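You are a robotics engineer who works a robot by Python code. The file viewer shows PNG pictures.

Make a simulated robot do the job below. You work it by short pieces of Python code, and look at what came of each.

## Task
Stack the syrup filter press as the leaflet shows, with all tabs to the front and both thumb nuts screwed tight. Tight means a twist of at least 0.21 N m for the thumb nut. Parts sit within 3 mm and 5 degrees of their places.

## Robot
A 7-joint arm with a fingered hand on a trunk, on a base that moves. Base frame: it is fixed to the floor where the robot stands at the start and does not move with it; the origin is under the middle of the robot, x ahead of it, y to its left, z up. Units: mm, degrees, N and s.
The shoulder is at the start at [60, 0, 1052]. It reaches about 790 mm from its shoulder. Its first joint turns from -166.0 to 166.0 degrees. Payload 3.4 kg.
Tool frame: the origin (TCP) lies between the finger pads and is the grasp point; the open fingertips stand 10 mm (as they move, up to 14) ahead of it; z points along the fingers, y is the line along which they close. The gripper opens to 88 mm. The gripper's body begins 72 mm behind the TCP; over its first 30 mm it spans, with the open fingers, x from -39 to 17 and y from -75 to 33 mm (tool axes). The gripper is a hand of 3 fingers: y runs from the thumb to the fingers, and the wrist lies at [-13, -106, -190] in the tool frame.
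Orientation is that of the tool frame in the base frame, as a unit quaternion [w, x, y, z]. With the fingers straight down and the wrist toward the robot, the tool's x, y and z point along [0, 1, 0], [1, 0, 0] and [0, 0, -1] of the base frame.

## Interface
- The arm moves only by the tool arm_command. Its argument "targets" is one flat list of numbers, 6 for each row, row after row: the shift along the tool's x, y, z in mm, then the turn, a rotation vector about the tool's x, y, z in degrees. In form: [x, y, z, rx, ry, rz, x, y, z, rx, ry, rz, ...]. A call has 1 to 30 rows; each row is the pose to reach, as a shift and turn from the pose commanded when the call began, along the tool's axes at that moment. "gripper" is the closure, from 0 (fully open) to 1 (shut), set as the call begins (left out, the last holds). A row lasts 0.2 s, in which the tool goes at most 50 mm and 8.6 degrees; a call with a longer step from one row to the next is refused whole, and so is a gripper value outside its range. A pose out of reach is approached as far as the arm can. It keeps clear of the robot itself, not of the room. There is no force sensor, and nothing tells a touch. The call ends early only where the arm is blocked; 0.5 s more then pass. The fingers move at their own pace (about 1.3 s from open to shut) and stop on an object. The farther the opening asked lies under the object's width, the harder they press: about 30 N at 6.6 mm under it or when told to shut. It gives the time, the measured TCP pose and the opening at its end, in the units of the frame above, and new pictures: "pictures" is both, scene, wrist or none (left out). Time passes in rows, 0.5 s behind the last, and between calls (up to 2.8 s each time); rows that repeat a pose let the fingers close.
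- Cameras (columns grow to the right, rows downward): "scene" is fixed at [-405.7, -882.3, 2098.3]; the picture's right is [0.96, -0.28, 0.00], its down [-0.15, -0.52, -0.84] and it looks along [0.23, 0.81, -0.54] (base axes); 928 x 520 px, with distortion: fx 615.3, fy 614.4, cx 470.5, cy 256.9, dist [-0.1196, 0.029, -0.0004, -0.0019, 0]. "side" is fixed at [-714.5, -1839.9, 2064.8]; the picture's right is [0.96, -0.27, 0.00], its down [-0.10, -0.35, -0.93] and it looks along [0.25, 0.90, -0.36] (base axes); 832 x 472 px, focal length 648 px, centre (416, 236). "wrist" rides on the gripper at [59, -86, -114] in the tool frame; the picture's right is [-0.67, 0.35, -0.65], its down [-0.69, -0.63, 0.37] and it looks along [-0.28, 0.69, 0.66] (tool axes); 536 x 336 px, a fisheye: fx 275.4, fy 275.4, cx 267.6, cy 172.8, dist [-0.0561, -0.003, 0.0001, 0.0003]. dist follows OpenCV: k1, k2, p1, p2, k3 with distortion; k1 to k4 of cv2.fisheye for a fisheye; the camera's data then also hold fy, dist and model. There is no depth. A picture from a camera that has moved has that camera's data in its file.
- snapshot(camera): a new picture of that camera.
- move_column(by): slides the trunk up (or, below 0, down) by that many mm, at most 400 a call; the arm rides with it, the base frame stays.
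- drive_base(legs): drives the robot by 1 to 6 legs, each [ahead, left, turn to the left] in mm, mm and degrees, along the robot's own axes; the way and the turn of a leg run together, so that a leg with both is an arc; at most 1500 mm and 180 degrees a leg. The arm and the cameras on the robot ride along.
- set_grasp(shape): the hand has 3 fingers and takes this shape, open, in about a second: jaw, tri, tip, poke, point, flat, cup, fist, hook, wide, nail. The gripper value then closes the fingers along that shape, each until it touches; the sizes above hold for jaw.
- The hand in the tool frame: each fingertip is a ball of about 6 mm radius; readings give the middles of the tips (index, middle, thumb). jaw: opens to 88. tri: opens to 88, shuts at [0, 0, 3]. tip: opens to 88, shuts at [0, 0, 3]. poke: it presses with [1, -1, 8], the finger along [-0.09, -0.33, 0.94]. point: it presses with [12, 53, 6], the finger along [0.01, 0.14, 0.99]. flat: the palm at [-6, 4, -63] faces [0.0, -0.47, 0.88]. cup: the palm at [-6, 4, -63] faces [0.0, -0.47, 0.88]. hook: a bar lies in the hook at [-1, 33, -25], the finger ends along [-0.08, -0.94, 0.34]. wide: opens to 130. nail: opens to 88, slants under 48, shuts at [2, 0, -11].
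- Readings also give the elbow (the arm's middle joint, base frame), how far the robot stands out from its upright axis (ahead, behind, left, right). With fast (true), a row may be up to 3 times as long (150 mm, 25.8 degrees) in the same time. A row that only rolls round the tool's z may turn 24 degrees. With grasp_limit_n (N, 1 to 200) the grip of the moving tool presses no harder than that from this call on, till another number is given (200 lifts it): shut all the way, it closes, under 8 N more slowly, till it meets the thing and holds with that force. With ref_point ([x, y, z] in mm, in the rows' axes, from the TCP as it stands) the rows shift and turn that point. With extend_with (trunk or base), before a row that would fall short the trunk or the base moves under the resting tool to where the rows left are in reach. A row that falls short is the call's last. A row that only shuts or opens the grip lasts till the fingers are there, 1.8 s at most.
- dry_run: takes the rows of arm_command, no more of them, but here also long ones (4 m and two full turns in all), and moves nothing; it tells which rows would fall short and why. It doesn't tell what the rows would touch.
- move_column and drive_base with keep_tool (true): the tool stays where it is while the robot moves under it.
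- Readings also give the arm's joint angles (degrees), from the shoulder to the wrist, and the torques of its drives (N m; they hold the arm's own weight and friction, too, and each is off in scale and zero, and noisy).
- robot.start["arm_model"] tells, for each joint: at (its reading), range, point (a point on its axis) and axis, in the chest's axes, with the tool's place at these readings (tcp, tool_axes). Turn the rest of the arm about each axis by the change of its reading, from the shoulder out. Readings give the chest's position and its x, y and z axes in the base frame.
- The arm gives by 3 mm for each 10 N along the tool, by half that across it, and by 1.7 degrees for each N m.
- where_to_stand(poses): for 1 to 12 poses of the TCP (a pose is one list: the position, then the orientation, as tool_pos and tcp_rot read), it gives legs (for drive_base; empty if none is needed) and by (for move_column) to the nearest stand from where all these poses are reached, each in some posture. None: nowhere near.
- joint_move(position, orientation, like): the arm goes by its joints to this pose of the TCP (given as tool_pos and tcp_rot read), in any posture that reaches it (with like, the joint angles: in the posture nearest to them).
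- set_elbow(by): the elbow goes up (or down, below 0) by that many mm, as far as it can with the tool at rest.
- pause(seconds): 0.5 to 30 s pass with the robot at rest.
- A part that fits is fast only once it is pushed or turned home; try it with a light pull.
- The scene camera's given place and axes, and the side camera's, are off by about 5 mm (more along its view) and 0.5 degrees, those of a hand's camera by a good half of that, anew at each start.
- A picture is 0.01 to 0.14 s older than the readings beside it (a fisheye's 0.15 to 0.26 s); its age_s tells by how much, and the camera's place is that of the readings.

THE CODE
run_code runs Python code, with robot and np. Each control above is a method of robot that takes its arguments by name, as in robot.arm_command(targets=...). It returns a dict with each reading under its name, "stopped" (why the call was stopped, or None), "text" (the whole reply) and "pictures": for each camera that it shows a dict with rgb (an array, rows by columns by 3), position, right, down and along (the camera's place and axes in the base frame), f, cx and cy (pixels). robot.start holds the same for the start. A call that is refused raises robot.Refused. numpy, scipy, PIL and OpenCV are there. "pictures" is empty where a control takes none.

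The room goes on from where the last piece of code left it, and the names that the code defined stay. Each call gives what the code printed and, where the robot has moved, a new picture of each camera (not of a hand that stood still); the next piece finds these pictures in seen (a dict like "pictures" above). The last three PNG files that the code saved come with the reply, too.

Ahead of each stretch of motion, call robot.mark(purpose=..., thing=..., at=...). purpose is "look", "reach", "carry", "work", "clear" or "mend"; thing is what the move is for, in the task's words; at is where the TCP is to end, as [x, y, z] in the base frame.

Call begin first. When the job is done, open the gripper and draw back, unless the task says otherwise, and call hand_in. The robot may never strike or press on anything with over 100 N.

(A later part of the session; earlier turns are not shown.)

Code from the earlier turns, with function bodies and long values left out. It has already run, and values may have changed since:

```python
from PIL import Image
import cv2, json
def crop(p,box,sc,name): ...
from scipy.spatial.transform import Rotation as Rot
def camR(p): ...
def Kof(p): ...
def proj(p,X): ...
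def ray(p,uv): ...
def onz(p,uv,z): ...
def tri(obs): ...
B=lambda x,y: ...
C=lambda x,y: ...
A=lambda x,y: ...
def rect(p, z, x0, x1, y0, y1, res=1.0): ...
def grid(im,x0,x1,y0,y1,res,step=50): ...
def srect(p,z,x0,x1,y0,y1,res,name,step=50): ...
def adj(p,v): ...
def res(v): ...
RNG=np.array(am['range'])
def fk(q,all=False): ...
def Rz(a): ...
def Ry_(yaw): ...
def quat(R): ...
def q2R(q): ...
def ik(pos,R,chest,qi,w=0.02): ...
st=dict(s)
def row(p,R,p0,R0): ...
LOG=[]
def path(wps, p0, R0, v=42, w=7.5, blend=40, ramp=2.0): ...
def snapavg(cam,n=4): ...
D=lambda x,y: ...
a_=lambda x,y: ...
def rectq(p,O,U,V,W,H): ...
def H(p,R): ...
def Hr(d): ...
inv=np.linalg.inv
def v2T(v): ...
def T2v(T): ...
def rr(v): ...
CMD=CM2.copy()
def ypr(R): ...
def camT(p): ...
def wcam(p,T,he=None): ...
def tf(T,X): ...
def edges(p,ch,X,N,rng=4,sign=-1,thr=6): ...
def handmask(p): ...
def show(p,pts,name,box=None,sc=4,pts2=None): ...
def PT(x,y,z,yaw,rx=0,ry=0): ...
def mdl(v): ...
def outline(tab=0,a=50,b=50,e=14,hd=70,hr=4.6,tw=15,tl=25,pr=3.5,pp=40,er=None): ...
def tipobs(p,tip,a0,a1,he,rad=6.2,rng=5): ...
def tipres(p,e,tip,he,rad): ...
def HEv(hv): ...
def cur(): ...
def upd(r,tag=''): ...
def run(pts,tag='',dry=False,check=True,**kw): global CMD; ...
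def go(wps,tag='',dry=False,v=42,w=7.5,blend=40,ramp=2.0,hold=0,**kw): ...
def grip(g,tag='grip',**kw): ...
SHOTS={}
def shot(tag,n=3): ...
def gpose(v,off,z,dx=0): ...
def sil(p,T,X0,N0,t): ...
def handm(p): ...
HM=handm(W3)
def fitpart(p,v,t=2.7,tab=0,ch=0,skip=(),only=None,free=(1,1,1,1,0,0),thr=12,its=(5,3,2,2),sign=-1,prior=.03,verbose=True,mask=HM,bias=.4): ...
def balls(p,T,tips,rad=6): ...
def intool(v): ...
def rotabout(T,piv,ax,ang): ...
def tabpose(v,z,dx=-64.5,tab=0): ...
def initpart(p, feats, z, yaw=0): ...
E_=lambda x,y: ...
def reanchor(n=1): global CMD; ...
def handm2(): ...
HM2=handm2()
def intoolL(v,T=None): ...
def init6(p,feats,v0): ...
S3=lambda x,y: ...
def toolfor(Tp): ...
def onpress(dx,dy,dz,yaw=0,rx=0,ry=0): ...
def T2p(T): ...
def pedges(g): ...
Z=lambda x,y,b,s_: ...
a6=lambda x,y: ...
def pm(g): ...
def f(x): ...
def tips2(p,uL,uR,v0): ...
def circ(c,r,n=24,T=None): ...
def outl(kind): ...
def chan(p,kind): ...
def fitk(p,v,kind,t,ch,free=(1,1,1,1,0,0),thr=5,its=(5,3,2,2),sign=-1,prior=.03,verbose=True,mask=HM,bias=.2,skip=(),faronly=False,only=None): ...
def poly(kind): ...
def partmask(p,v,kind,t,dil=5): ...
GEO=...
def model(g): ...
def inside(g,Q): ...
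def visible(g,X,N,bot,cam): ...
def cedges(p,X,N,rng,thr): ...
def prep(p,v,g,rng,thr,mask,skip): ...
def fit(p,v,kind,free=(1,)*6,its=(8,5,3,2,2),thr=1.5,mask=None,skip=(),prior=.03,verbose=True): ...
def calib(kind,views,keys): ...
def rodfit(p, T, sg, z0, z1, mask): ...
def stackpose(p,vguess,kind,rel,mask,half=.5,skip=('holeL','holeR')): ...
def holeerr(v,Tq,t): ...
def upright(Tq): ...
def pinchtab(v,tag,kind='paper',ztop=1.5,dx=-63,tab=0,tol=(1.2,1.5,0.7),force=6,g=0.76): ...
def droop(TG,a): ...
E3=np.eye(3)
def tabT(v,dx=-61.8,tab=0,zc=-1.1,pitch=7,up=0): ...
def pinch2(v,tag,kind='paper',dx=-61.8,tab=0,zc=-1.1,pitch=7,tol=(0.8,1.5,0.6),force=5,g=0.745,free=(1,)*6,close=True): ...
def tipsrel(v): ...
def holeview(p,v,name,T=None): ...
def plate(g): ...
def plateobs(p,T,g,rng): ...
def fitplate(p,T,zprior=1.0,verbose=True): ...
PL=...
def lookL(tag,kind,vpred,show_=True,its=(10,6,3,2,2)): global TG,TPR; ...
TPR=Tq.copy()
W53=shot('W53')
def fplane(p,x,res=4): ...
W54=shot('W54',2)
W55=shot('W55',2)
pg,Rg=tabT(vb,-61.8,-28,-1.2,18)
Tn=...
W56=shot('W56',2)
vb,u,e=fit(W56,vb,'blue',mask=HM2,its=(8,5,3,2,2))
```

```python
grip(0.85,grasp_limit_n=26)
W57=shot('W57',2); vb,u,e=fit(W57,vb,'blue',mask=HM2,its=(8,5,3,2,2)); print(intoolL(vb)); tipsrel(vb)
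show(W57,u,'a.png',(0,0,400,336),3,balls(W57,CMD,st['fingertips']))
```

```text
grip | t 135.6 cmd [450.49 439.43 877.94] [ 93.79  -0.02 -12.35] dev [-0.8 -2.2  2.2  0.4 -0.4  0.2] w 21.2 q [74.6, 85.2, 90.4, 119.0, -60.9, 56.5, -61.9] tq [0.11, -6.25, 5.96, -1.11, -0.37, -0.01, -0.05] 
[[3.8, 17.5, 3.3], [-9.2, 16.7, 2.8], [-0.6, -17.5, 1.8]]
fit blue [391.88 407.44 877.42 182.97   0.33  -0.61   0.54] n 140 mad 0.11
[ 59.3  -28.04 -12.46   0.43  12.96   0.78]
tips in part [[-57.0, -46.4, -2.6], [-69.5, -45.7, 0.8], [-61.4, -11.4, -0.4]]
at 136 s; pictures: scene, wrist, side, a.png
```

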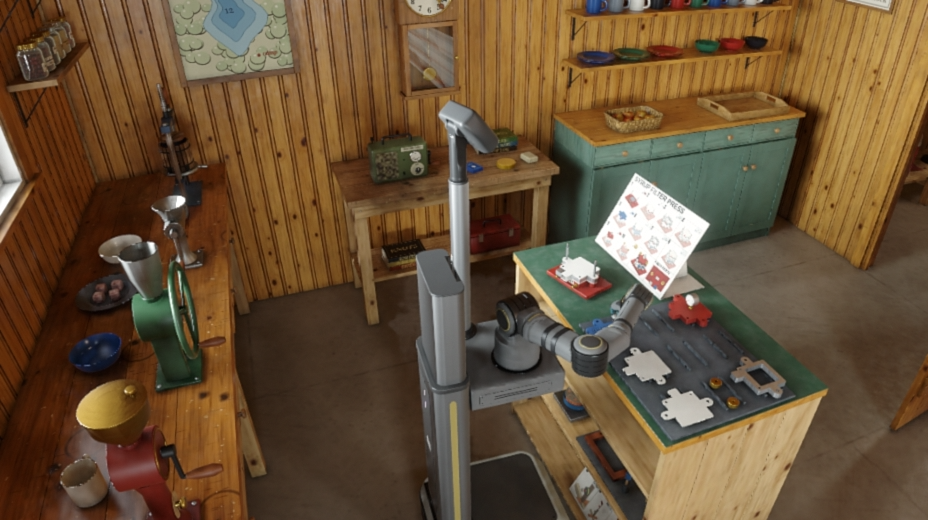

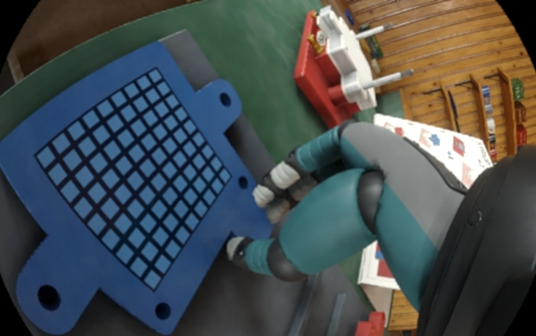

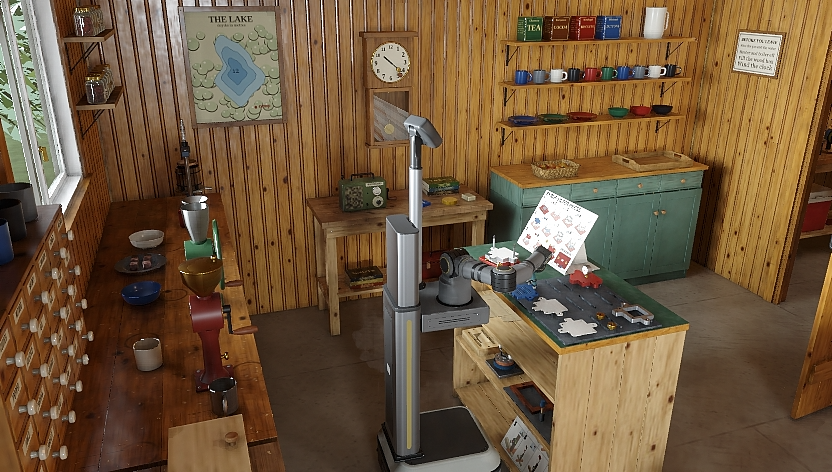

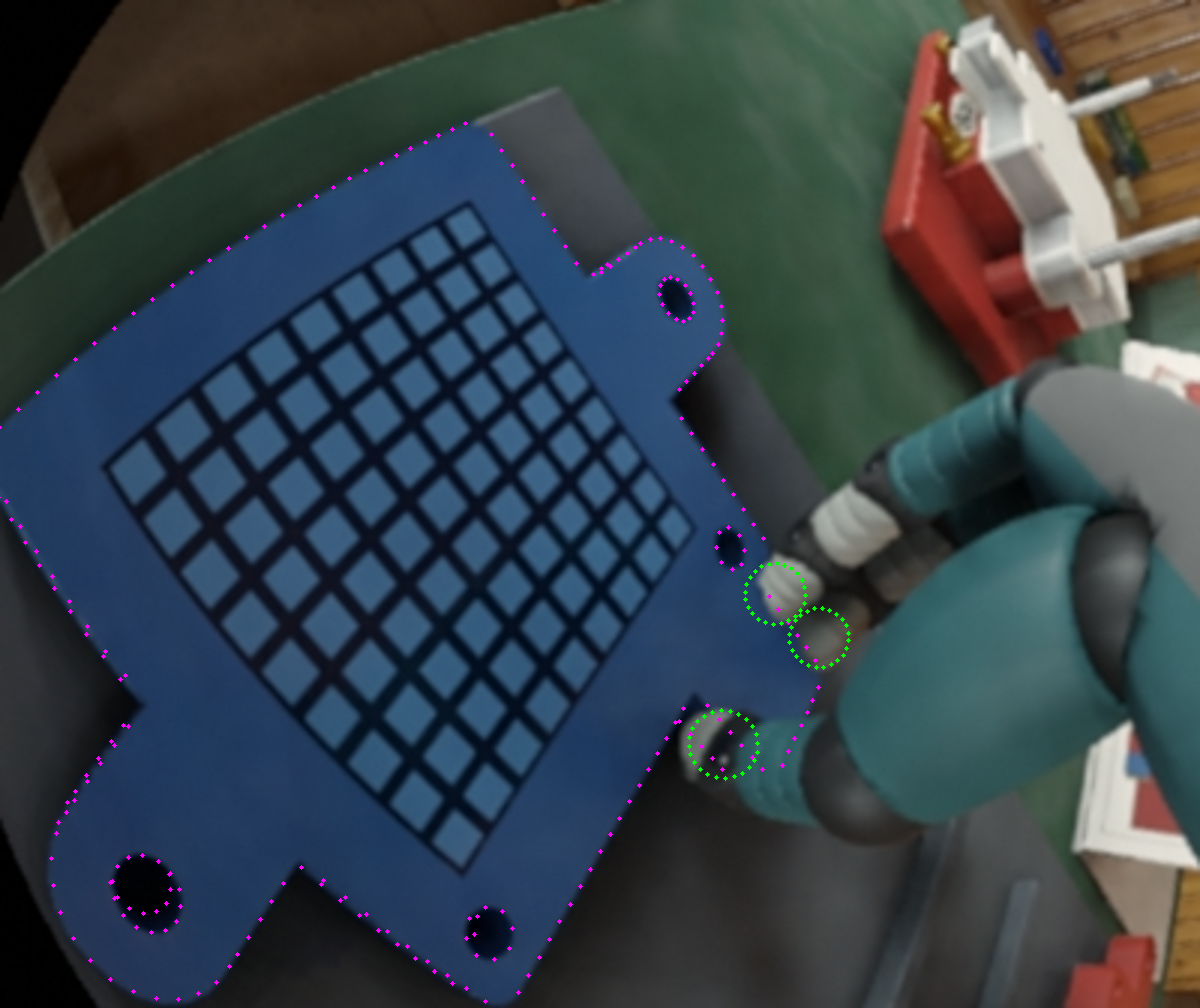

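```python
robot.mark(purpose='carry',thing='blue plate',at=[float(x) for x in CMD[:3,3]+[0,0,14]])
TG=inv(CMD)@PT(*vb)
go([(CMD[:3,3]+[0,0,14],CMD[:3,:3])],'liftB',v=3.5,ramp=1)
W58=shot('W58',2)
best=None
for a in (0,4,8):
    v0=T2p(CMD@droop(TG,a)); v_,u_,e_=fit(W58,v0,'blue',mask=HM2,its=(12,8,5,3,2,2))
    if best is None or len(e_)>len(best[2]): best=(v_,u_,e_)
vb,u,e=best; print(intoolL(vb)); tipsrel(vb)
show(W58,u,'a.png',(0,0,400,336),3,balls(W58,CMD,st['fingertips']))
```

```text
liftB | t 137.2 cmd [450.49 439.43 891.94] [ 93.79  -0.02 -12.35] dev [-1.  -1.5  1.2  0.2 -0.5  0. ] w 19.9 q [74.5, 84.8, 92.8, 118.8, -60.1, 58.2, -60.8] tq [-0.06, -6.37, 8.19, -0.58, 0.4, -0.43, 0.05] 
fit blue [ 391.5   407.32  884.28 -177.52    0.16    5.44    0.55] n 153 mad 0.15
fit blue [ 391.5   407.32  884.28 -177.52    0.16    5.44    0.55] n 153 mad 0.15
fit blue [ 391.5   407.32  884.28 -177.52    0.16    5.44    0.55] n 153 mad 0.15
[ 61.21 -28.13  -5.58   0.38   6.92   1.28]
tips in part [[-56.1, -45.0, -1.8], [-70.1, -45.6, 0.2], [-62.0, -12.0, 0.2]]
at 137 s; pictures: scene, wrist, side, a.png
```

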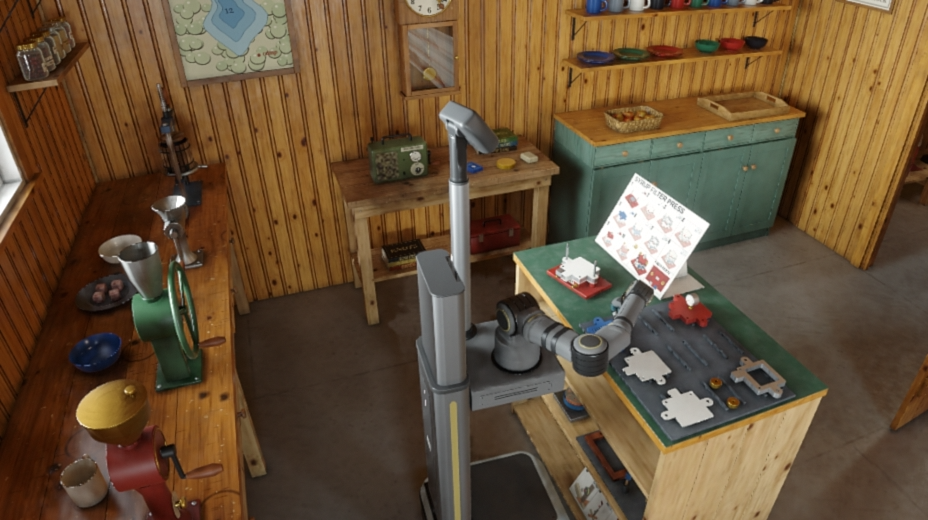

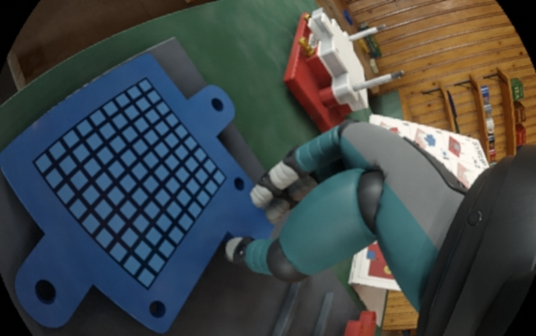

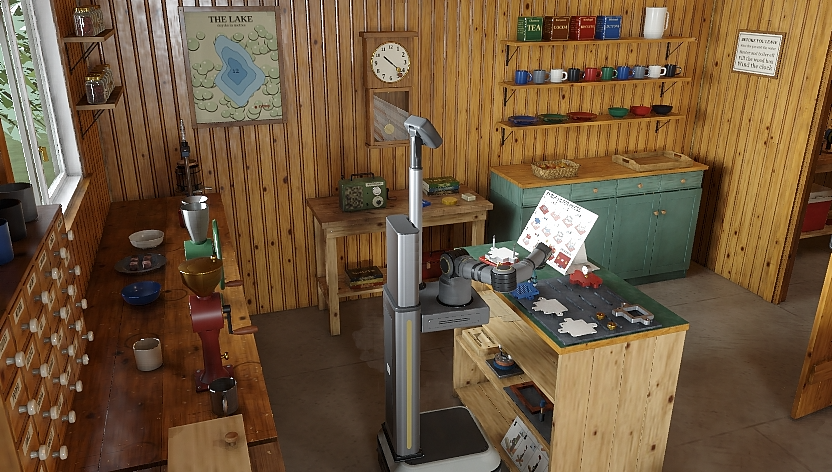

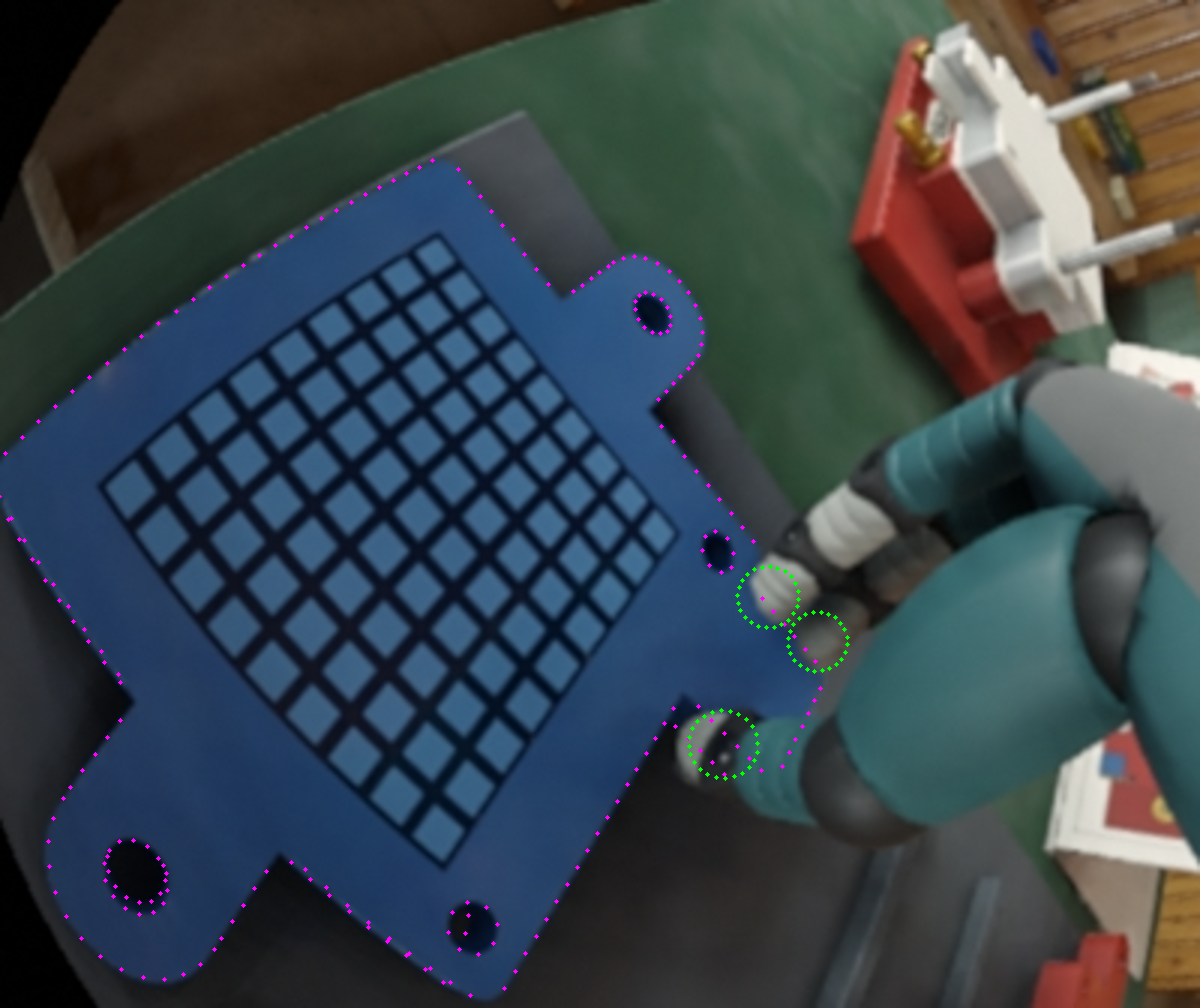

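```python
TG=inv(CMD)@PT(*vb)
go([(CMD[:3,3]+[0,0,14],CMD[:3,:3])],'liftB',v=4,ramp=1)
W59=shot('W59',2)
best=None
for a in (0,5):
    v0=T2p(CMD@droop(TG,a)); v_,u_,e_=fit(W59,v0,'blue',mask=HM2,its=(12,8,5,3,2,2))
    if best is None or len(e_)>len(best[2]): best=(v_,u_,e_)
vb,u,e=best; print(intoolL(vb)); tipsrel(vb)
show(W59,u,'a.png',(0,0,400,336),3,balls(W59,CMD,st['fingertips']))
```

```text
liftB | t 138.6 cmd [450.49 439.43 905.94] [ 93.79  -0.02 -12.35] dev [-0.7 -2.2  0.1  0.2 -0.5  0. ] w 19.0 q [74.7, 83.8, 94.7, 118.7, -58.7, 59.2, -60.4] tq [0.24, -6.39, 8.76, -1.03, 0.64, -0.31, 0.09] 
fit blue [ 392.87  406.51  891.44 -176.56    0.08   11.77    0.53] n 151 mad 0.09
fit blue [ 392.87  406.51  891.44 -176.56    0.08   11.77    0.53] n 151 mad 0.08
[ 61.39 -29.04   1.39   0.17   0.58   0.33]
tips in part [[-54.8, -45.5, -2.1], [-71.2, -45.8, -0.8], [-61.9, -11.9, 0.2]]
at 139 s; pictures: scene, wrist, side, a.png
```

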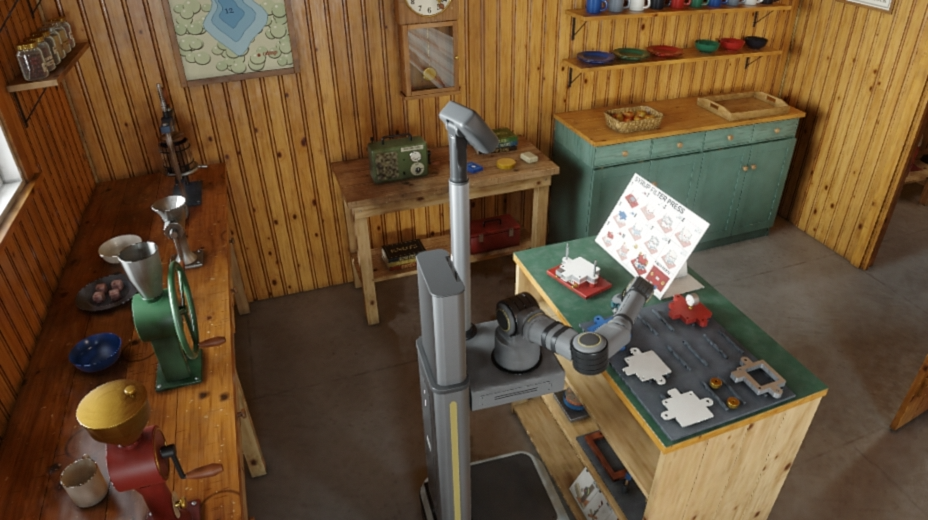

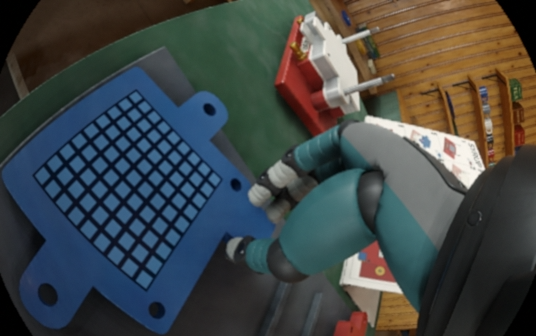

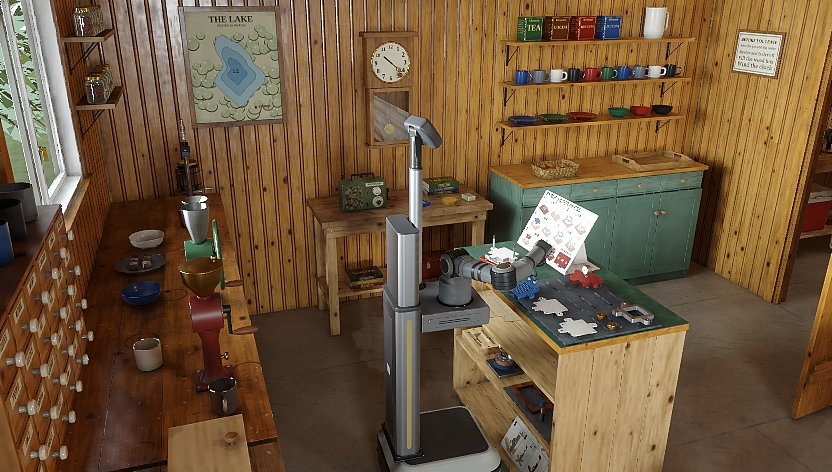

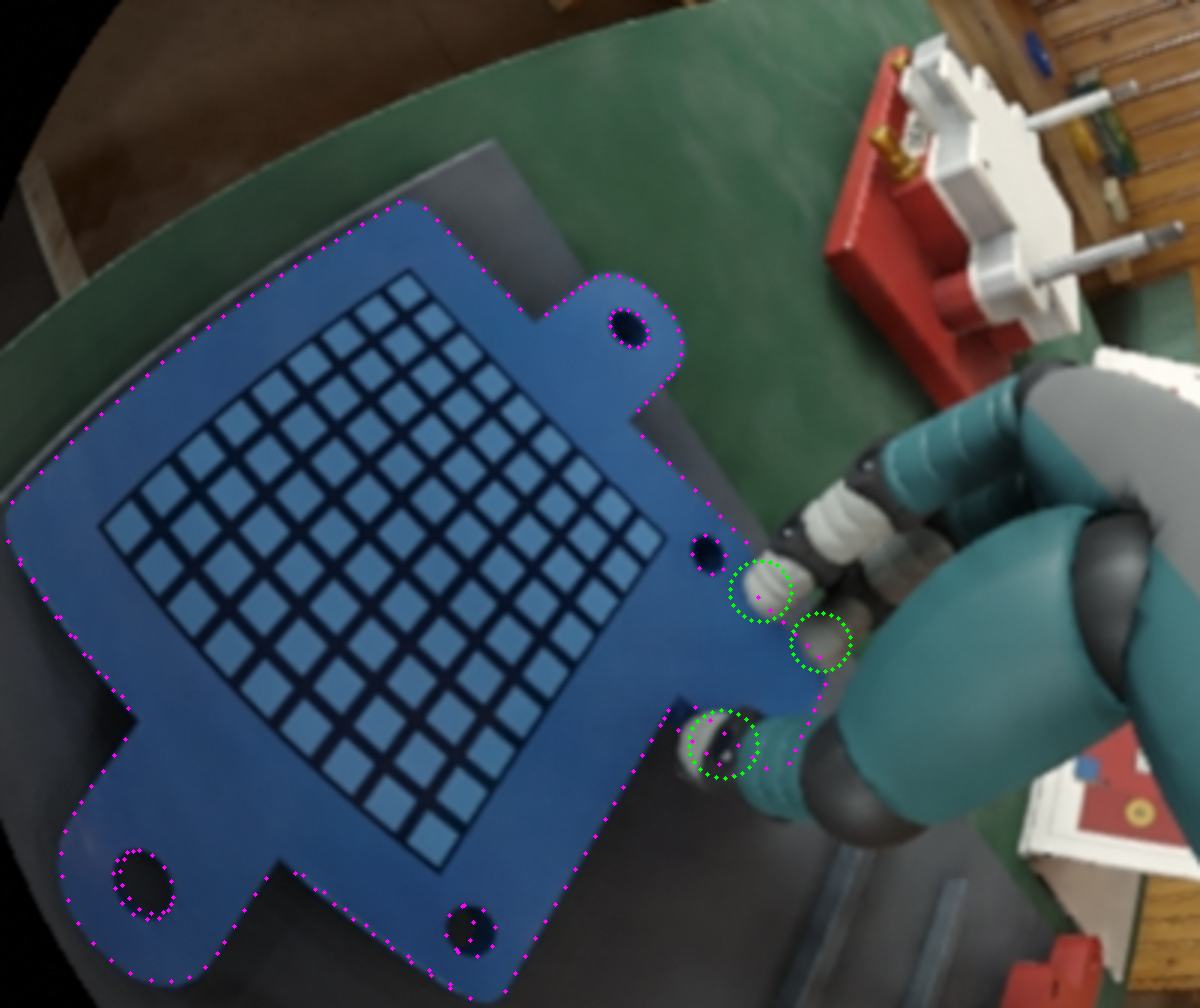

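```python
print(st['fingertips'])
ims=[]
for W in (W54,W57,W58,W59):
    r=grid(rect(W,868,320,620,330,540,2),320,620,330,540,2,50); ims.append((255*(r/255.)**.7).astype(np.uint8))
Image.fromarray(np.hstack(ims)).save('a.png')
```

```text
[[6.4, 16.1, 4.2], [-10.1, 16.3, 3.0], [-0.6, -17.5, 1.8]]
at 139 s; pictures: a.png
```

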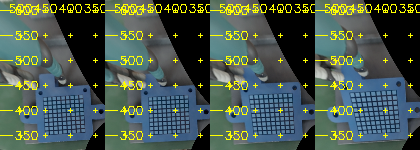

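```python
def warpto(pa,pb,z):
    # picture b as seen from a, through plane z (far for rays that miss)
    U,V=np.meshgrid(np.arange(536),np.arange(336)); uv=np.c_[U.ravel(),V.ravel()].astype(float)
    d=ray(pa,uv); t=np.where(d[:,2]<-.02,(z-pa['position'][2])/np.minimum(d[:,2],-.02),2500); t=np.minimum(t,2500)
    X=pa['position']+d*t[:,None]; u=proj(pb,X).astype(np.float32).reshape(336,536,2)
    return cv2.remap(pb['rgb'],u[...,0],u[...,1],cv2.INTER_CUBIC),u
wb,um=warpto(W57,W59,868)
Image.fromarray(np.vstack([W57['rgb'],wb])).resize((1340,1680),Image.BICUBIC).point(lambda x:int(255*(x/255)**.7)).save('a.png')
```

```text
at 139 s; pictures: a.png
```

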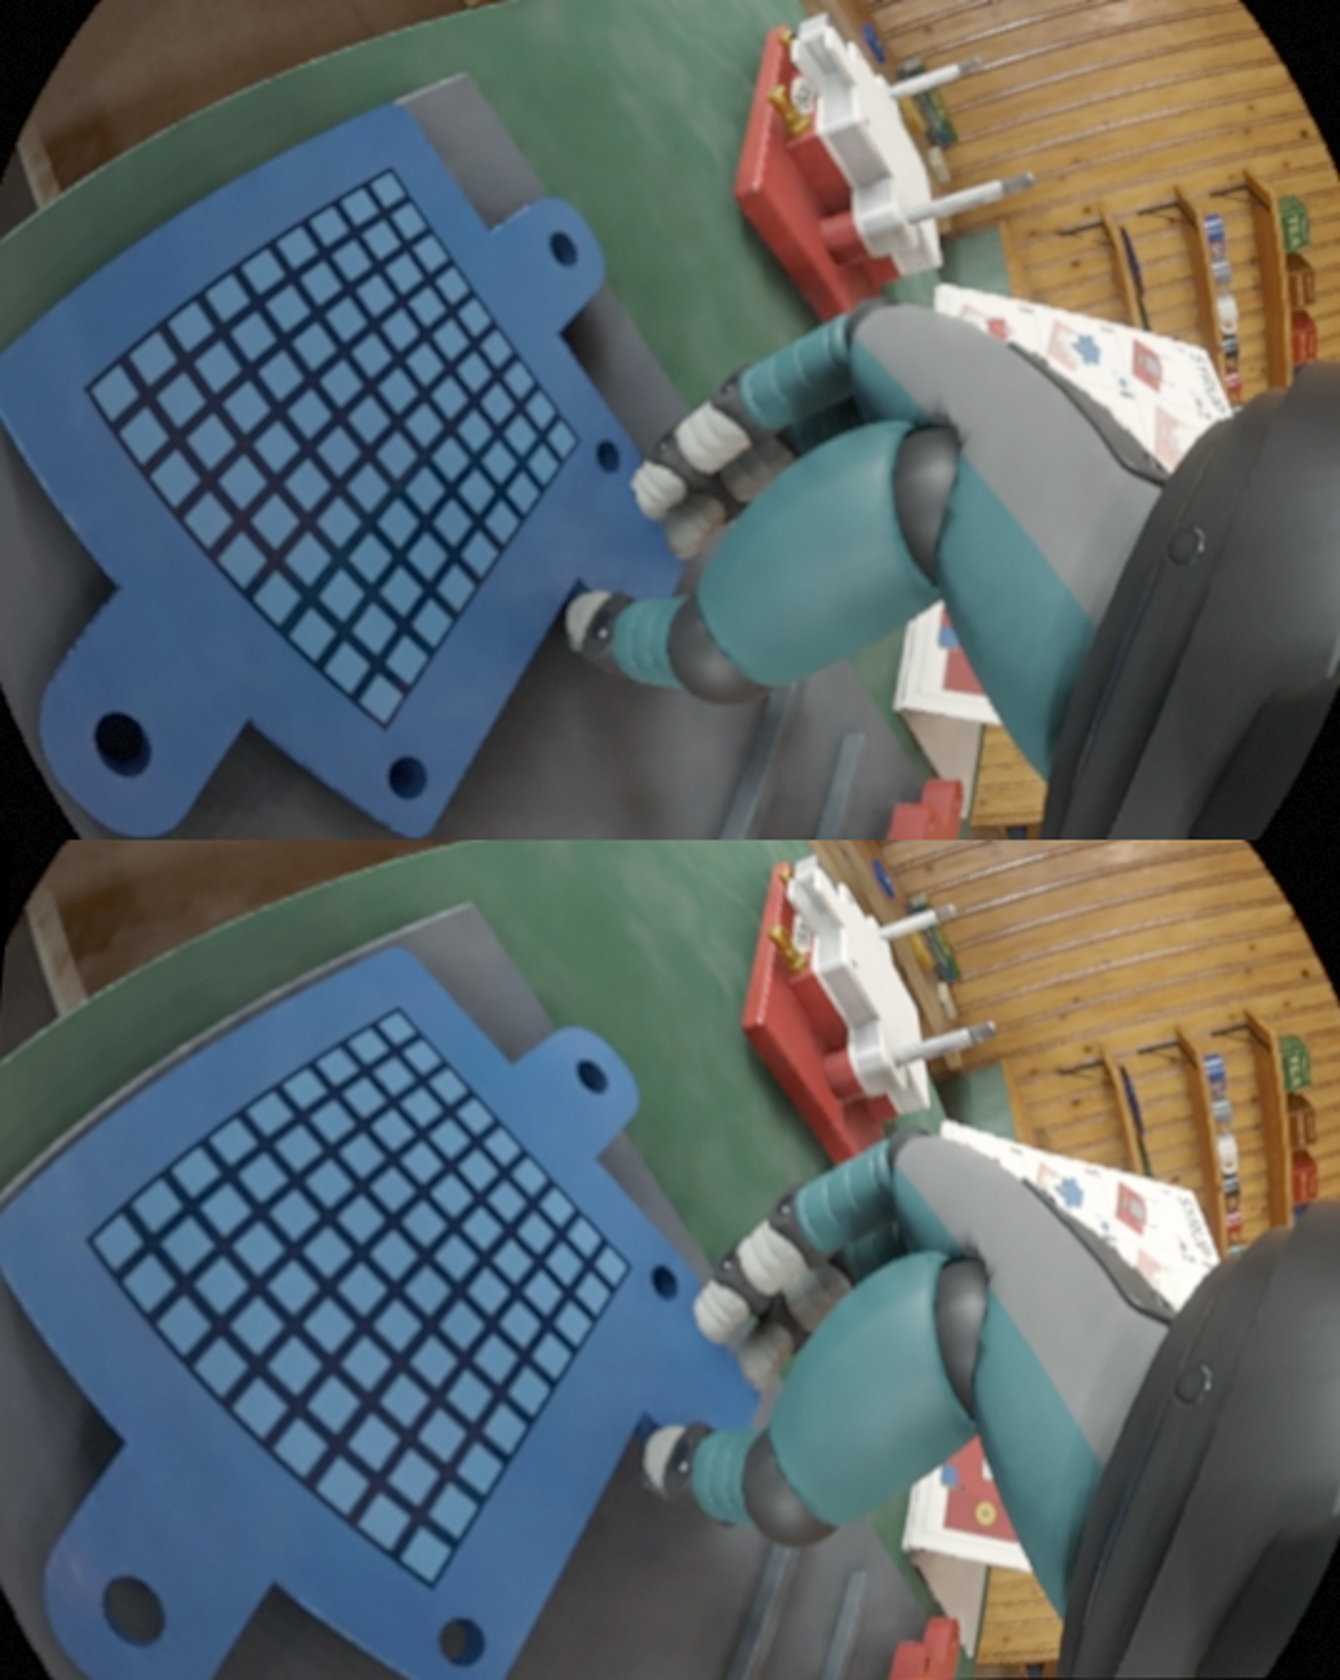

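```python
for i,l in enumerate(LOG[:16]):
    r=l[1]; print(i,l[0],r.get('shape'),r.get('grip_width'),r.get('fingertips'),r.get('joint torques'),np.round(r.get('tool_pos'),1))
ims=[]
for k in ['W26','W27','W28']:
    p=SHOTS[k]; show(p,None,'t.png',(230,110,380,220),5,balls(p,p['T'],p['tips'])); a=np.array(Image.open('t.png'))
    show(p,None,'t.png',(160,226,310,336),5,balls(p,p['T'],p['tips'])); b=np.array(Image.open('t.png'))
    ims.append(np.hstack([a,b]))
Image.fromarray(np.vstack(ims)).point(lambda x:int(255*(x/255)**.7)).save('a.png')
import os; os.remove('t.png')
```

```text
0 drive jaw 87.8 [[4.7, 49.2, 1.7], [-8.4, 49.7, 2.8], [0.4, -50.3, 0.9]] [0.03, -5.2, 0.14, -5.57, -0.6, 0.07, -0.04] [ 149.5  606.9 1095.7]
1 wide wide 129.0 [[5.4, 69.8, -12.0], [-9.0, 70.2, -9.7], [0.5, -70.1, -12.5]] [0.01, -5.79, 0.27, -5.37, -0.51, 0.06, 0.03] [ 149.8  608.3 1093.1]
2 look1 wide 129.1 [[5.4, 69.8, -12.0], [-9.0, 71.2, -10.8], [-0.6, -69.9, -13.3]] [0.11, -9.69, 0.38, -5.96, -0.18, -0.26, 0.03] [ 419.9  697.3 1030.2]
3 preC wide 120.1 [[4.8, 65.3, -8.3], [-9.4, 66.0, -6.8], [-0.8, -66.4, -8.2]] [-0.08, -11.06, 0.08, -5.77, 0.02, -0.44, 0.08] [692.8 288.  986.4]
4 preC2 wide 116.1 [[4.4, 64.5, -5.5], [-8.9, 65.0, -6.4], [0.2, -63.8, -6.1]] [-0.05, -11.0, 0.39, -5.43, 0.06, -0.45, 0.01] [704.6 283.6 906. ]
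5 atC wide 116.2 [[4.8, 64.1, -7.1], [-8.9, 65.0, -6.4], [-0.1, -65.6, -6.5]] [0.01, -10.76, 0.59, -5.35, 0.08, -0.44, 0.02] [708.2 285.9 876.4]
6 grip wide 91.9 [[4.9, 52.1, 0.5], [-9.3, 51.6, 2.7], [0.7, -56.4, -2.1]] [0.08, -9.48, 0.52, -3.32, 0.0, 0.11, -0.03] [708.9 287.5 879.3]
7 liftC wide 79.7 [[5.3, 40.8, 5.2], [-8.6, 45.1, 4.0], [-0.1, -45.9, 1.1]] [-0.09, -11.03, 0.43, -5.89, 0.1, -0.36, 0.03] [707.6 285.9 913.2]
8 atC wide 110.0 [[4.7, 63.3, -4.7], [-9.5, 64.8, -4.4], [0.0, -64.7, -7.5]] [-0.02, -11.32, 0.46, -5.45, 0.07, -0.38, 0.02] [704.7 282.  873.4]
9 grip wide 98.9 [[4.8, 52.0, 0.8], [-9.3, 54.6, -0.1], [0.4, -58.1, -2.8]] [0.06, -9.75, 0.28, -3.97, 0.04, 0.1, -0.01] [704.3 282.4 875.6]
10 liftC wide 92.2 [[4.9, 40.8, 3.9], [-9.4, 50.4, 2.5], [-0.4, -51.6, -1.4]] [-0.21, -10.0, 0.38, -4.74, 0.07, -0.12, -0.01] [706.3 283.7 888.8]
11 laydown wide 74.9 [[5.1, 34.7, 3.1], [-9.3, 43.2, 4.0], [0.4, -49.2, 1.5]] [-0.14, -8.81, 0.16, -4.67, 0.01, -0.13, -0.01] [704.1 282.4 885.1]
12 grip wide 119.5 [[5.4, 64.7, -7.8], [-8.8, 65.1, -6.5], [-0.2, -66.4, -8.0]] [-0.18, -10.69, 0.04, -5.71, 0.05, -0.41, 0.03] [705.8 282.6 884.2]
13 up wide 119.8 [[5.4, 64.7, -7.8], [-8.8, 65.1, -6.5], [-0.2, -66.4, -8.0]] [-0.45, -9.62, -3.09, -5.62, -0.28, -0.18, 0.06] [663.6 262.3 947.1]
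14 jaw jaw 87.3 [[4.6, 49.5, 2.6], [-8.8, 51.4, 3.2], [1.5, -50.9, 0.3]] [0.04, -10.16, -2.7, -5.19, -0.24, -0.21, 0.06] [663.6 262.6 947. ]
15 drive jaw 81.1 [[5.3, 47.3, 3.0], [-9.3, 49.7, 3.2], [1.4, -50.2, 1.3]] [0.05, -9.56, -1.91, -5.78, -0.02, -0.3, 0.01] [663.2 259.3 945.7]
at 139 s; pictures: a.png
```

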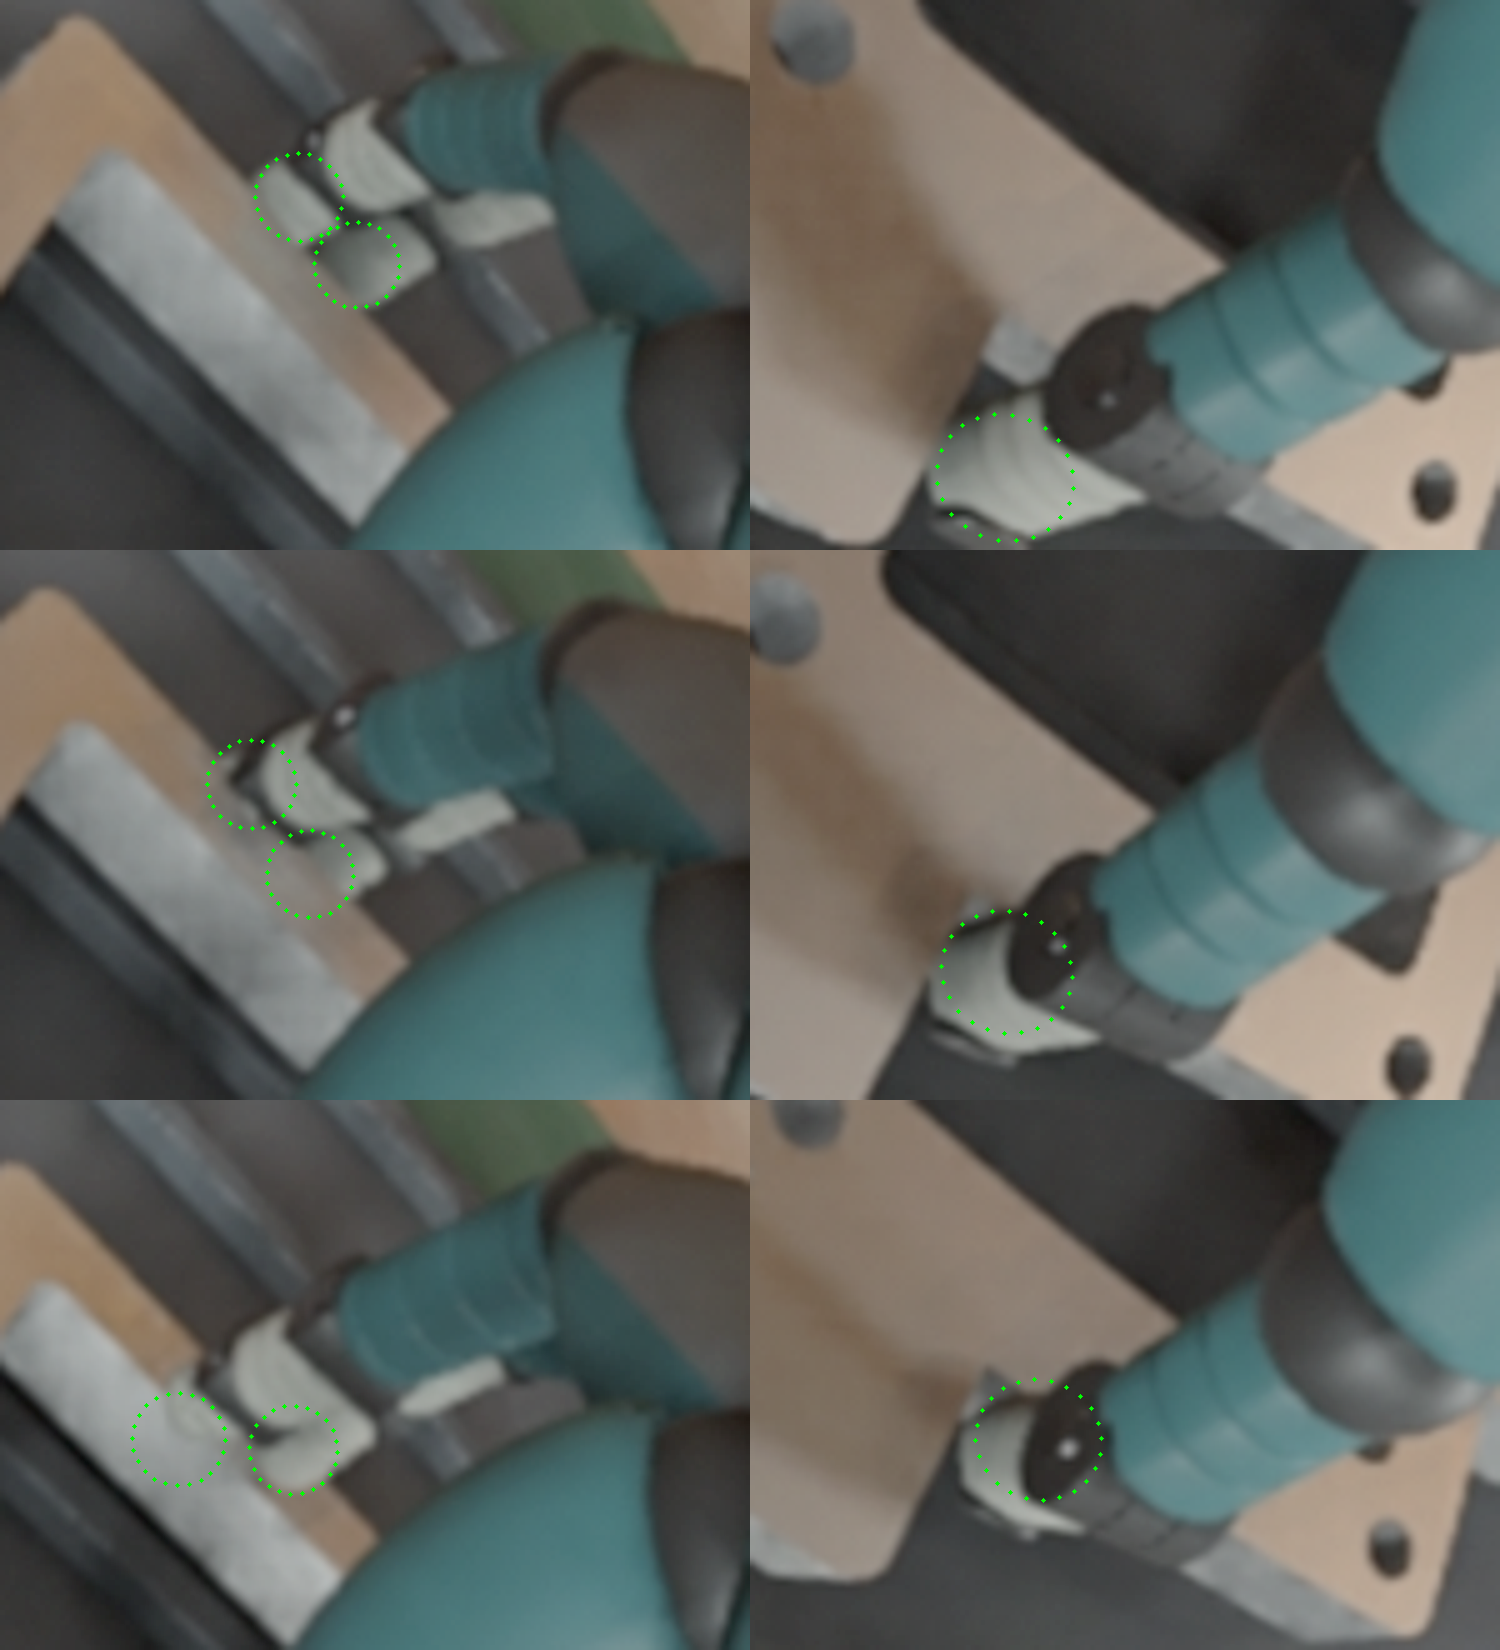

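```python
ims=[]
v0=np.array([573,257,891,3,0,0.])
for k in ['W26','W27','W28']:
    p=SHOTS[k]; best=None
    for dz in (0,5,10):
      for dx in (-6,0,6):
        v_,u_,e_=fit(p,v0+[dx,0,dz,0,0,0],'frame',mask=HM,its=(14,10,6,3,2,2),verbose=False)
        if best is None or len(e_)>len(best[2]): best=(v_,u_,e_)
    v_,u_,e_=best; print(k,v_,len(e_),p['T'][:3,3],tf(inv(PT(*v_))@p['T'],p['tips']).round(1).tolist()); v0=v_
    show(p,u_,'a.png',(100,80,400,336),2.4,balls(p,p['T'],p['tips'])); ims.append(np.array(Image.open('a.png')))
Image.fromarray(np.hstack(ims)).save('a.png')
```

```text
W26 [575.42 253.98 891.4    4.04   0.28   0.43] 186 [574.4  259.48 883.  ] [[60.3, 9.8, -2.4], [60.9, -3.5, -3.2], [-62.5, 5.1, -3.3]]
W27 [571.99 254.29 888.87   4.12   0.24   1.07] 187 [574.4  259.48 883.  ] [[57.4, 10.4, -4.6], [55.1, -4.5, -6.0], [-53.2, 4.7, -5.8]]
W28 [580.63 254.71 892.59   3.95   0.36   6.  ] 190 [574.4  259.48 897.  ] [[30.9, 9.9, 1.4], [40.9, -4.0, 6.4], [-52.6, 4.8, -1.9]]
at 139 s; pictures: none, as the robot has not moved
```

```python
print(PL); print(T2p(TPR))
print(robot.start['arm_model'])
srect(W59,862,260,620,280,880,.6,'a.png',50)
srect(W53,862,260,620,280,880,.6,'b.png',50)
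```

```text
{'xb': np.float64(61.51502136583019), 'xf': np.float64(-63.290941513119996), 'yb': np.float64(100.26678703743345), 'zb': np.float64(-21.634532797643764)}
[435.42 724.92 894.2   20.23   0.     0.  ]
{'at': [-90.03, 5.59, 5.87, 95.0, -37.5, 85.14, 101.11], 'range': [[-164.0, 164.0], [-84.0, 118.0], [-147.0, 147.0], [2.0, 147.0], [-164.0, 164.0], [-115.0, 115.0], [-172.0, 172.0]], 'point': [[60.8, -1.0, -153.2], [61.0, -1.2, 0.3], [61.0, 6.4, 78.1], [57.7, 57.8, 256.2], [47.2, 161.3, 271.8], [25.6, 367.8, 233.3], [67.6, 367.9, 177.4]], 'axis': [[-0.0009, 0.0011, -1.0], [-1.0, -0.0005, 0.0009], [0.0009, 0.0962, 0.9954], [-0.9947, -0.1022, 0.0108], [-0.1025, 0.9779, -0.182], [-0.7842, -0.192, -0.5901], [0.6011, 0.0008, -0.7992]], 'slides': [False, False, False, False, False, False, False], 'tcp': [131.3, 380.7, 43.4], 'tool_axes': [[0.0001, 1.0, 0.0011], [1.0, -0.0001, -0.0009], [-0.0009, 0.0011, -1.0]]}
at 139 s; pictures: a.png, b.png
```

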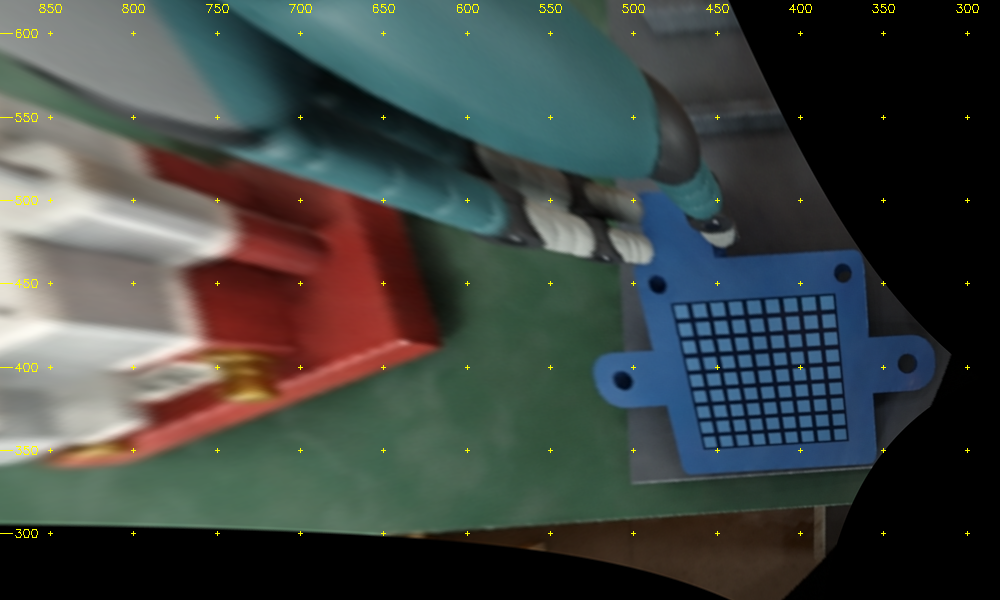

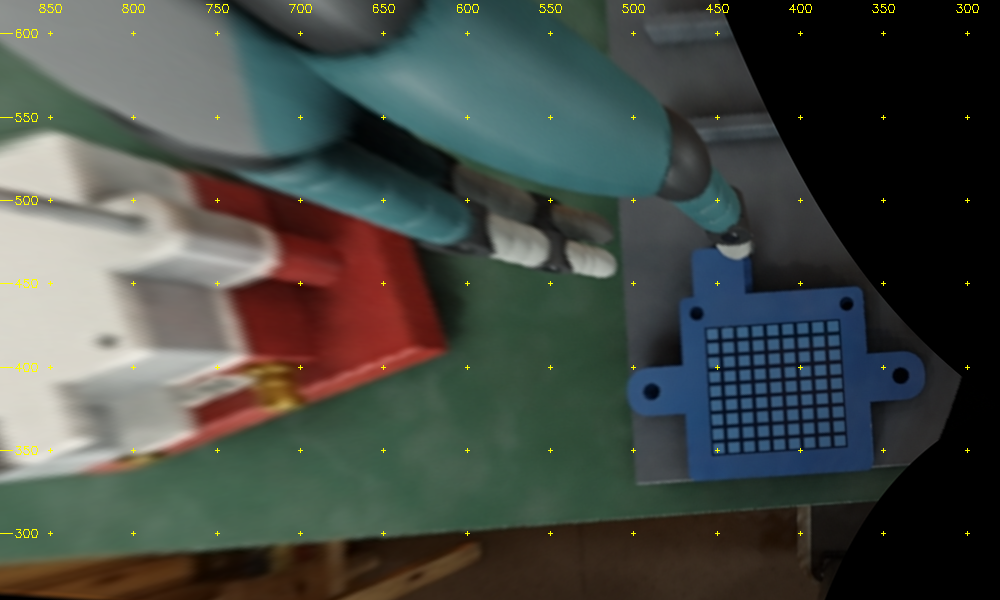

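```python
def sideT(Tp,psi,tip=(-62,-27),t=10,up=0,pitch=0,roll=0,back=0):
    # hand horizontal, thumb on top; psi approach azimuth in part frame; pitch>0 fingers up
    c,s=np.cos(np.radians(psi)),np.sin(np.radians(psi))
    R=np.array([[s,-c,0],[0,0,-1],[c,s,0]]).T
    R=R@Rot.from_euler('x',pitch,degrees=True).as_matrix()@Rot.from_euler('z',roll,degrees=True).as_matrix()
    return Tp@H([tip[0],tip[1],-t/2+up],R)@H([0,0,-3-back],E3)
print(sideT(np.eye(4),0,pitch=10)[:3,:3])
rng_=np.random.default_rng(0)
def sols(T,chest,n=25):
    out=[]
    for i in range(n):
        qi=rng_.uniform(RNG[:,0],RNG[:,1]); q,e=ik(T[:3,3],T[:3,:3],chest,qi,w=1e-3)
        if e<.5:
            P=fk(q,True)[1]+chest; out.append((np.min(np.minimum(q-RNG[:,0],RNG[:,1]-q)),q,P[3]))
    return sorted(out,key=lambda a:-a[0])
for base in [(21,378),(21,230),(-130,250),(-130,378)]:
  for psi in (30,55,75,90):
    ch=np.array([*base,1054.]); s1=sols(sideT(PT(359,420,878,4,0,0),psi),ch,14); s2=sols(sideT(onpress(0,0,40),psi),ch,8)
    print(base,psi,'pick',(round(s1[0][0]),s1[0][1].round(),s1[0][2].round()) if s1 else None,'press',(round(s2[0][0]),s2[0][1].round()) if s2 else None)
```

```text
[[ 0.    0.17  0.98]
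 [-1.    0.    0.  ]
 [ 0.   -0.98  0.17]]
(21, 378) 30 pick None press (1, array([-109.,   24.,  -66.,  146.,  -29.,  -36., -141.]))
(21, 378) 55 pick None press (9, array([ 45.,  47.,  74., 138., -31.,  -4., 146.]))
(21, 378) 75 pick (5, array([123.,  76.,  70., 142., -37.,  53.,  87.]), array([ -30.,  145., 1105.])) press (22, array([ 47.,  65.,  76., 125., -22.,  24., 114.]))
(21, 378) 90 pick (14, array([ 61.,  31.,  21., 133.,  29.,  61.,  23.]), array([ 171.,  240., 1260.])) press (35, array([ 39.,  63.,  71., 112.,  -7.,  41.,  92.]))
(21, 230) 30 pick None press (29, array([  1.,  67.,  75., 118.,  45., -54.,  93.]))
(21, 230) 55 pick None press (30, array([  3.,  46.,  58., 117.,  20., -10., 113.]))
(21, 230) 75 pick None press (42, array([ -58.,   36.,  -22.,  105.,  -85.,  -51., -126.]))
(21, 230) 90 pick (0, array([  11.,   23.,    2.,  147., -110.,  -55., -168.]), array([ 215.,  204., 1279.])) press (38, array([-69.,  52., -45.,  92.,  97.,  77.,  55.]))
(-130, 250) 30 pick None press (51, array([-87.,  62., -63.,  96., -54., -39., -89.]))
(-130, 250) 55 pick (8, array([ -55.,   48.,  -57.,  139.,  -60.,  -80., -148.]), array([  74.,  400., 1215.])) press (61, array([ -0.,  55.,  45.,  86.,  24.,  15., 102.]))
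(-130, 250) 75 pick (23, array([ 50.,  44.,  44., 124.,  46.,  34.,  44.]), array([  77.,  110., 1223.])) press (54, array([-4., 64., 41., 66., 21., 43., 91.]))
(-130, 250) 90 pick (36, array([ 41.,  47.,  37., 111.,  34.,  49.,  48.]), array([ 103.,  128., 1212.])) press (19, array([ -19.,   74.,   21.,   34., -145.,  -72.,  -97.]))
(-130, 378) 30 pick None press (30, array([ -63.,   35.,  -41.,  117.,  -56.,  -38., -125.]))
(-130, 378) 55 pick (17, array([ -98.,  -48., -127.,  130., -144.,  -28., -131.]), array([ -11.,  175., 1212.])) press (44, array([ 23.,  49.,  50., 103.,  38.,  21.,  79.]))
(-130, 378) 75 pick (33, array([ 38.,  39.,  11., 114.,  51.,  61.,  33.]), array([  83.,  264., 1236.])) press (63, array([15., 55., 41., 83., 28., 48., 76.]))
(-130, 378) 90 pick (25, array([ 82.,  93.,  80., 101., 139., -72., -88.]), array([   1.,  124., 1034.])) press (49, array([13., 69., 50., 63.,  7., 66., 80.]))
at 139 s; pictures: none, as the robot has not moved
```

```python
TG=inv(CMD)@PT(*vb)
from scipy.interpolate import PchipInterpolator as PC
def prof(n,r=3):
    v=np.minimum(np.minimum(np.arange(1,n+1)/r,np.arange(n,0,-1)/r),1); return np.cumsum(v)/v.sum()
def tilted(cx,cy,yaw,a,zb): return PT(cx,cy,zb+50*np.sin(np.radians(a))+10*np.cos(np.radians(a)),yaw,0,a)
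yw=np.array([183.44,160,135,110,60,25,4.]); cxs=[392.87,406,412,410,388,367,359]; cys=[406.5,414,419,421,421,420,420]; al=[11.77,11.5,11,10.5,9.5,7,5]; zbs=[871.45,870.7,870,869.5,869,869,869]
F=PC(-yw,np.c_[cxs,cys,al,zbs])
pts=[]
for s in prof(29,3.5):
    y=yw[0]+(yw[-1]-yw[0])*s; cx,cy,a,zb=F(-y); Tp=tilted(cx,cy,y,a,zb); pts.append(toolfor(Tp))
    c=tf(Tp,[[50,50,-10],[50,-50,-10]])
    if len(pts)%3==0: print(round(y),pts[-1][0].round(),c.round().tolist())
d=run(pts,'swivel',dry=True)
q=np.array(st['joint angles']); ch=np.array(st['chest position'])
for i,(p,R) in enumerate(pts):
    q,e=ik(p,R,ch,q)
    if i%4==0: print(q.round(),round(e,1),(fk(q,True)[1][3]+ch).round())
```

```text
172 [464. 431. 905.] [[347.0, 368.0, 871.0], [361.0, 467.0, 871.0]]
151 [475. 413. 904.] [[344.0, 395.0, 870.0], [391.0, 482.0, 870.0]]
131 [473. 394. 903.] [[343.0, 422.0, 870.0], [419.0, 488.0, 870.0]]
111 [459. 375. 902.] [[347.0, 448.0, 870.0], [440.0, 483.0, 870.0]]
90 [434. 361. 901.] [[354.0, 468.0, 869.0], [454.0, 469.0, 869.0]]
70 [400. 355. 900.] [[363.0, 483.0, 869.0], [457.0, 449.0, 869.0]]
50 [365. 356. 898.] [[375.0, 490.0, 869.0], [451.0, 425.0, 869.0]]
29 [331. 365. 895.] [[387.0, 487.0, 869.0], [436.0, 400.0, 869.0]]
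10 [306. 381. 892.] [[400.0, 478.0, 869.0], [417.0, 379.0, 869.0]]
DRY 29 would fall short: row 19, 20, 21, 22, 23, 24 (row 19: joint 4 at its end (1 is at the shoulder); short by 13.0 mm and 7.0 degrees; another posture of the arm reaches the last pose; with extend_with the robot looks for a place from which the rows are in reach)
fingertips at the last pose, as now bent (base frame): [[306.0, 370.0, 886.0], [291.0, 368.0, 888.0], [298.0, 403.0, 888.0]]
[ 74.  83.  95. 118. -59.  58. -58.] 0.0 [ 183.  138. 1085.]
[ 79.  74.  92. 123. -68.  45. -32.] 0.0 [ 164.  139. 1123.]
[ 83.  58.  90. 131. -84.  33.  11.] 0.0 [ 141.  163. 1189.]
[  86.   49.   93.  140. -102.   41.   56.] 0.0 [ 127.  184. 1222.]
[  86.   43.   98.  146. -100.   58.   88.] 0.0 [ 125.  205. 1244.]
[ 81.  30. 101. 147. -82.  66. 113.] 4.2 [ 133.  258. 1278.]
[ 77.  17. 103. 147. -60.  68. 133.] 0.0 [ 129.  317. 1301.]
[ 61.  10.  90. 143. -44.  69. 144.] 0.0 [ 134.  352. 1306.]
at 139 s; pictures: scene, wrist, side
```

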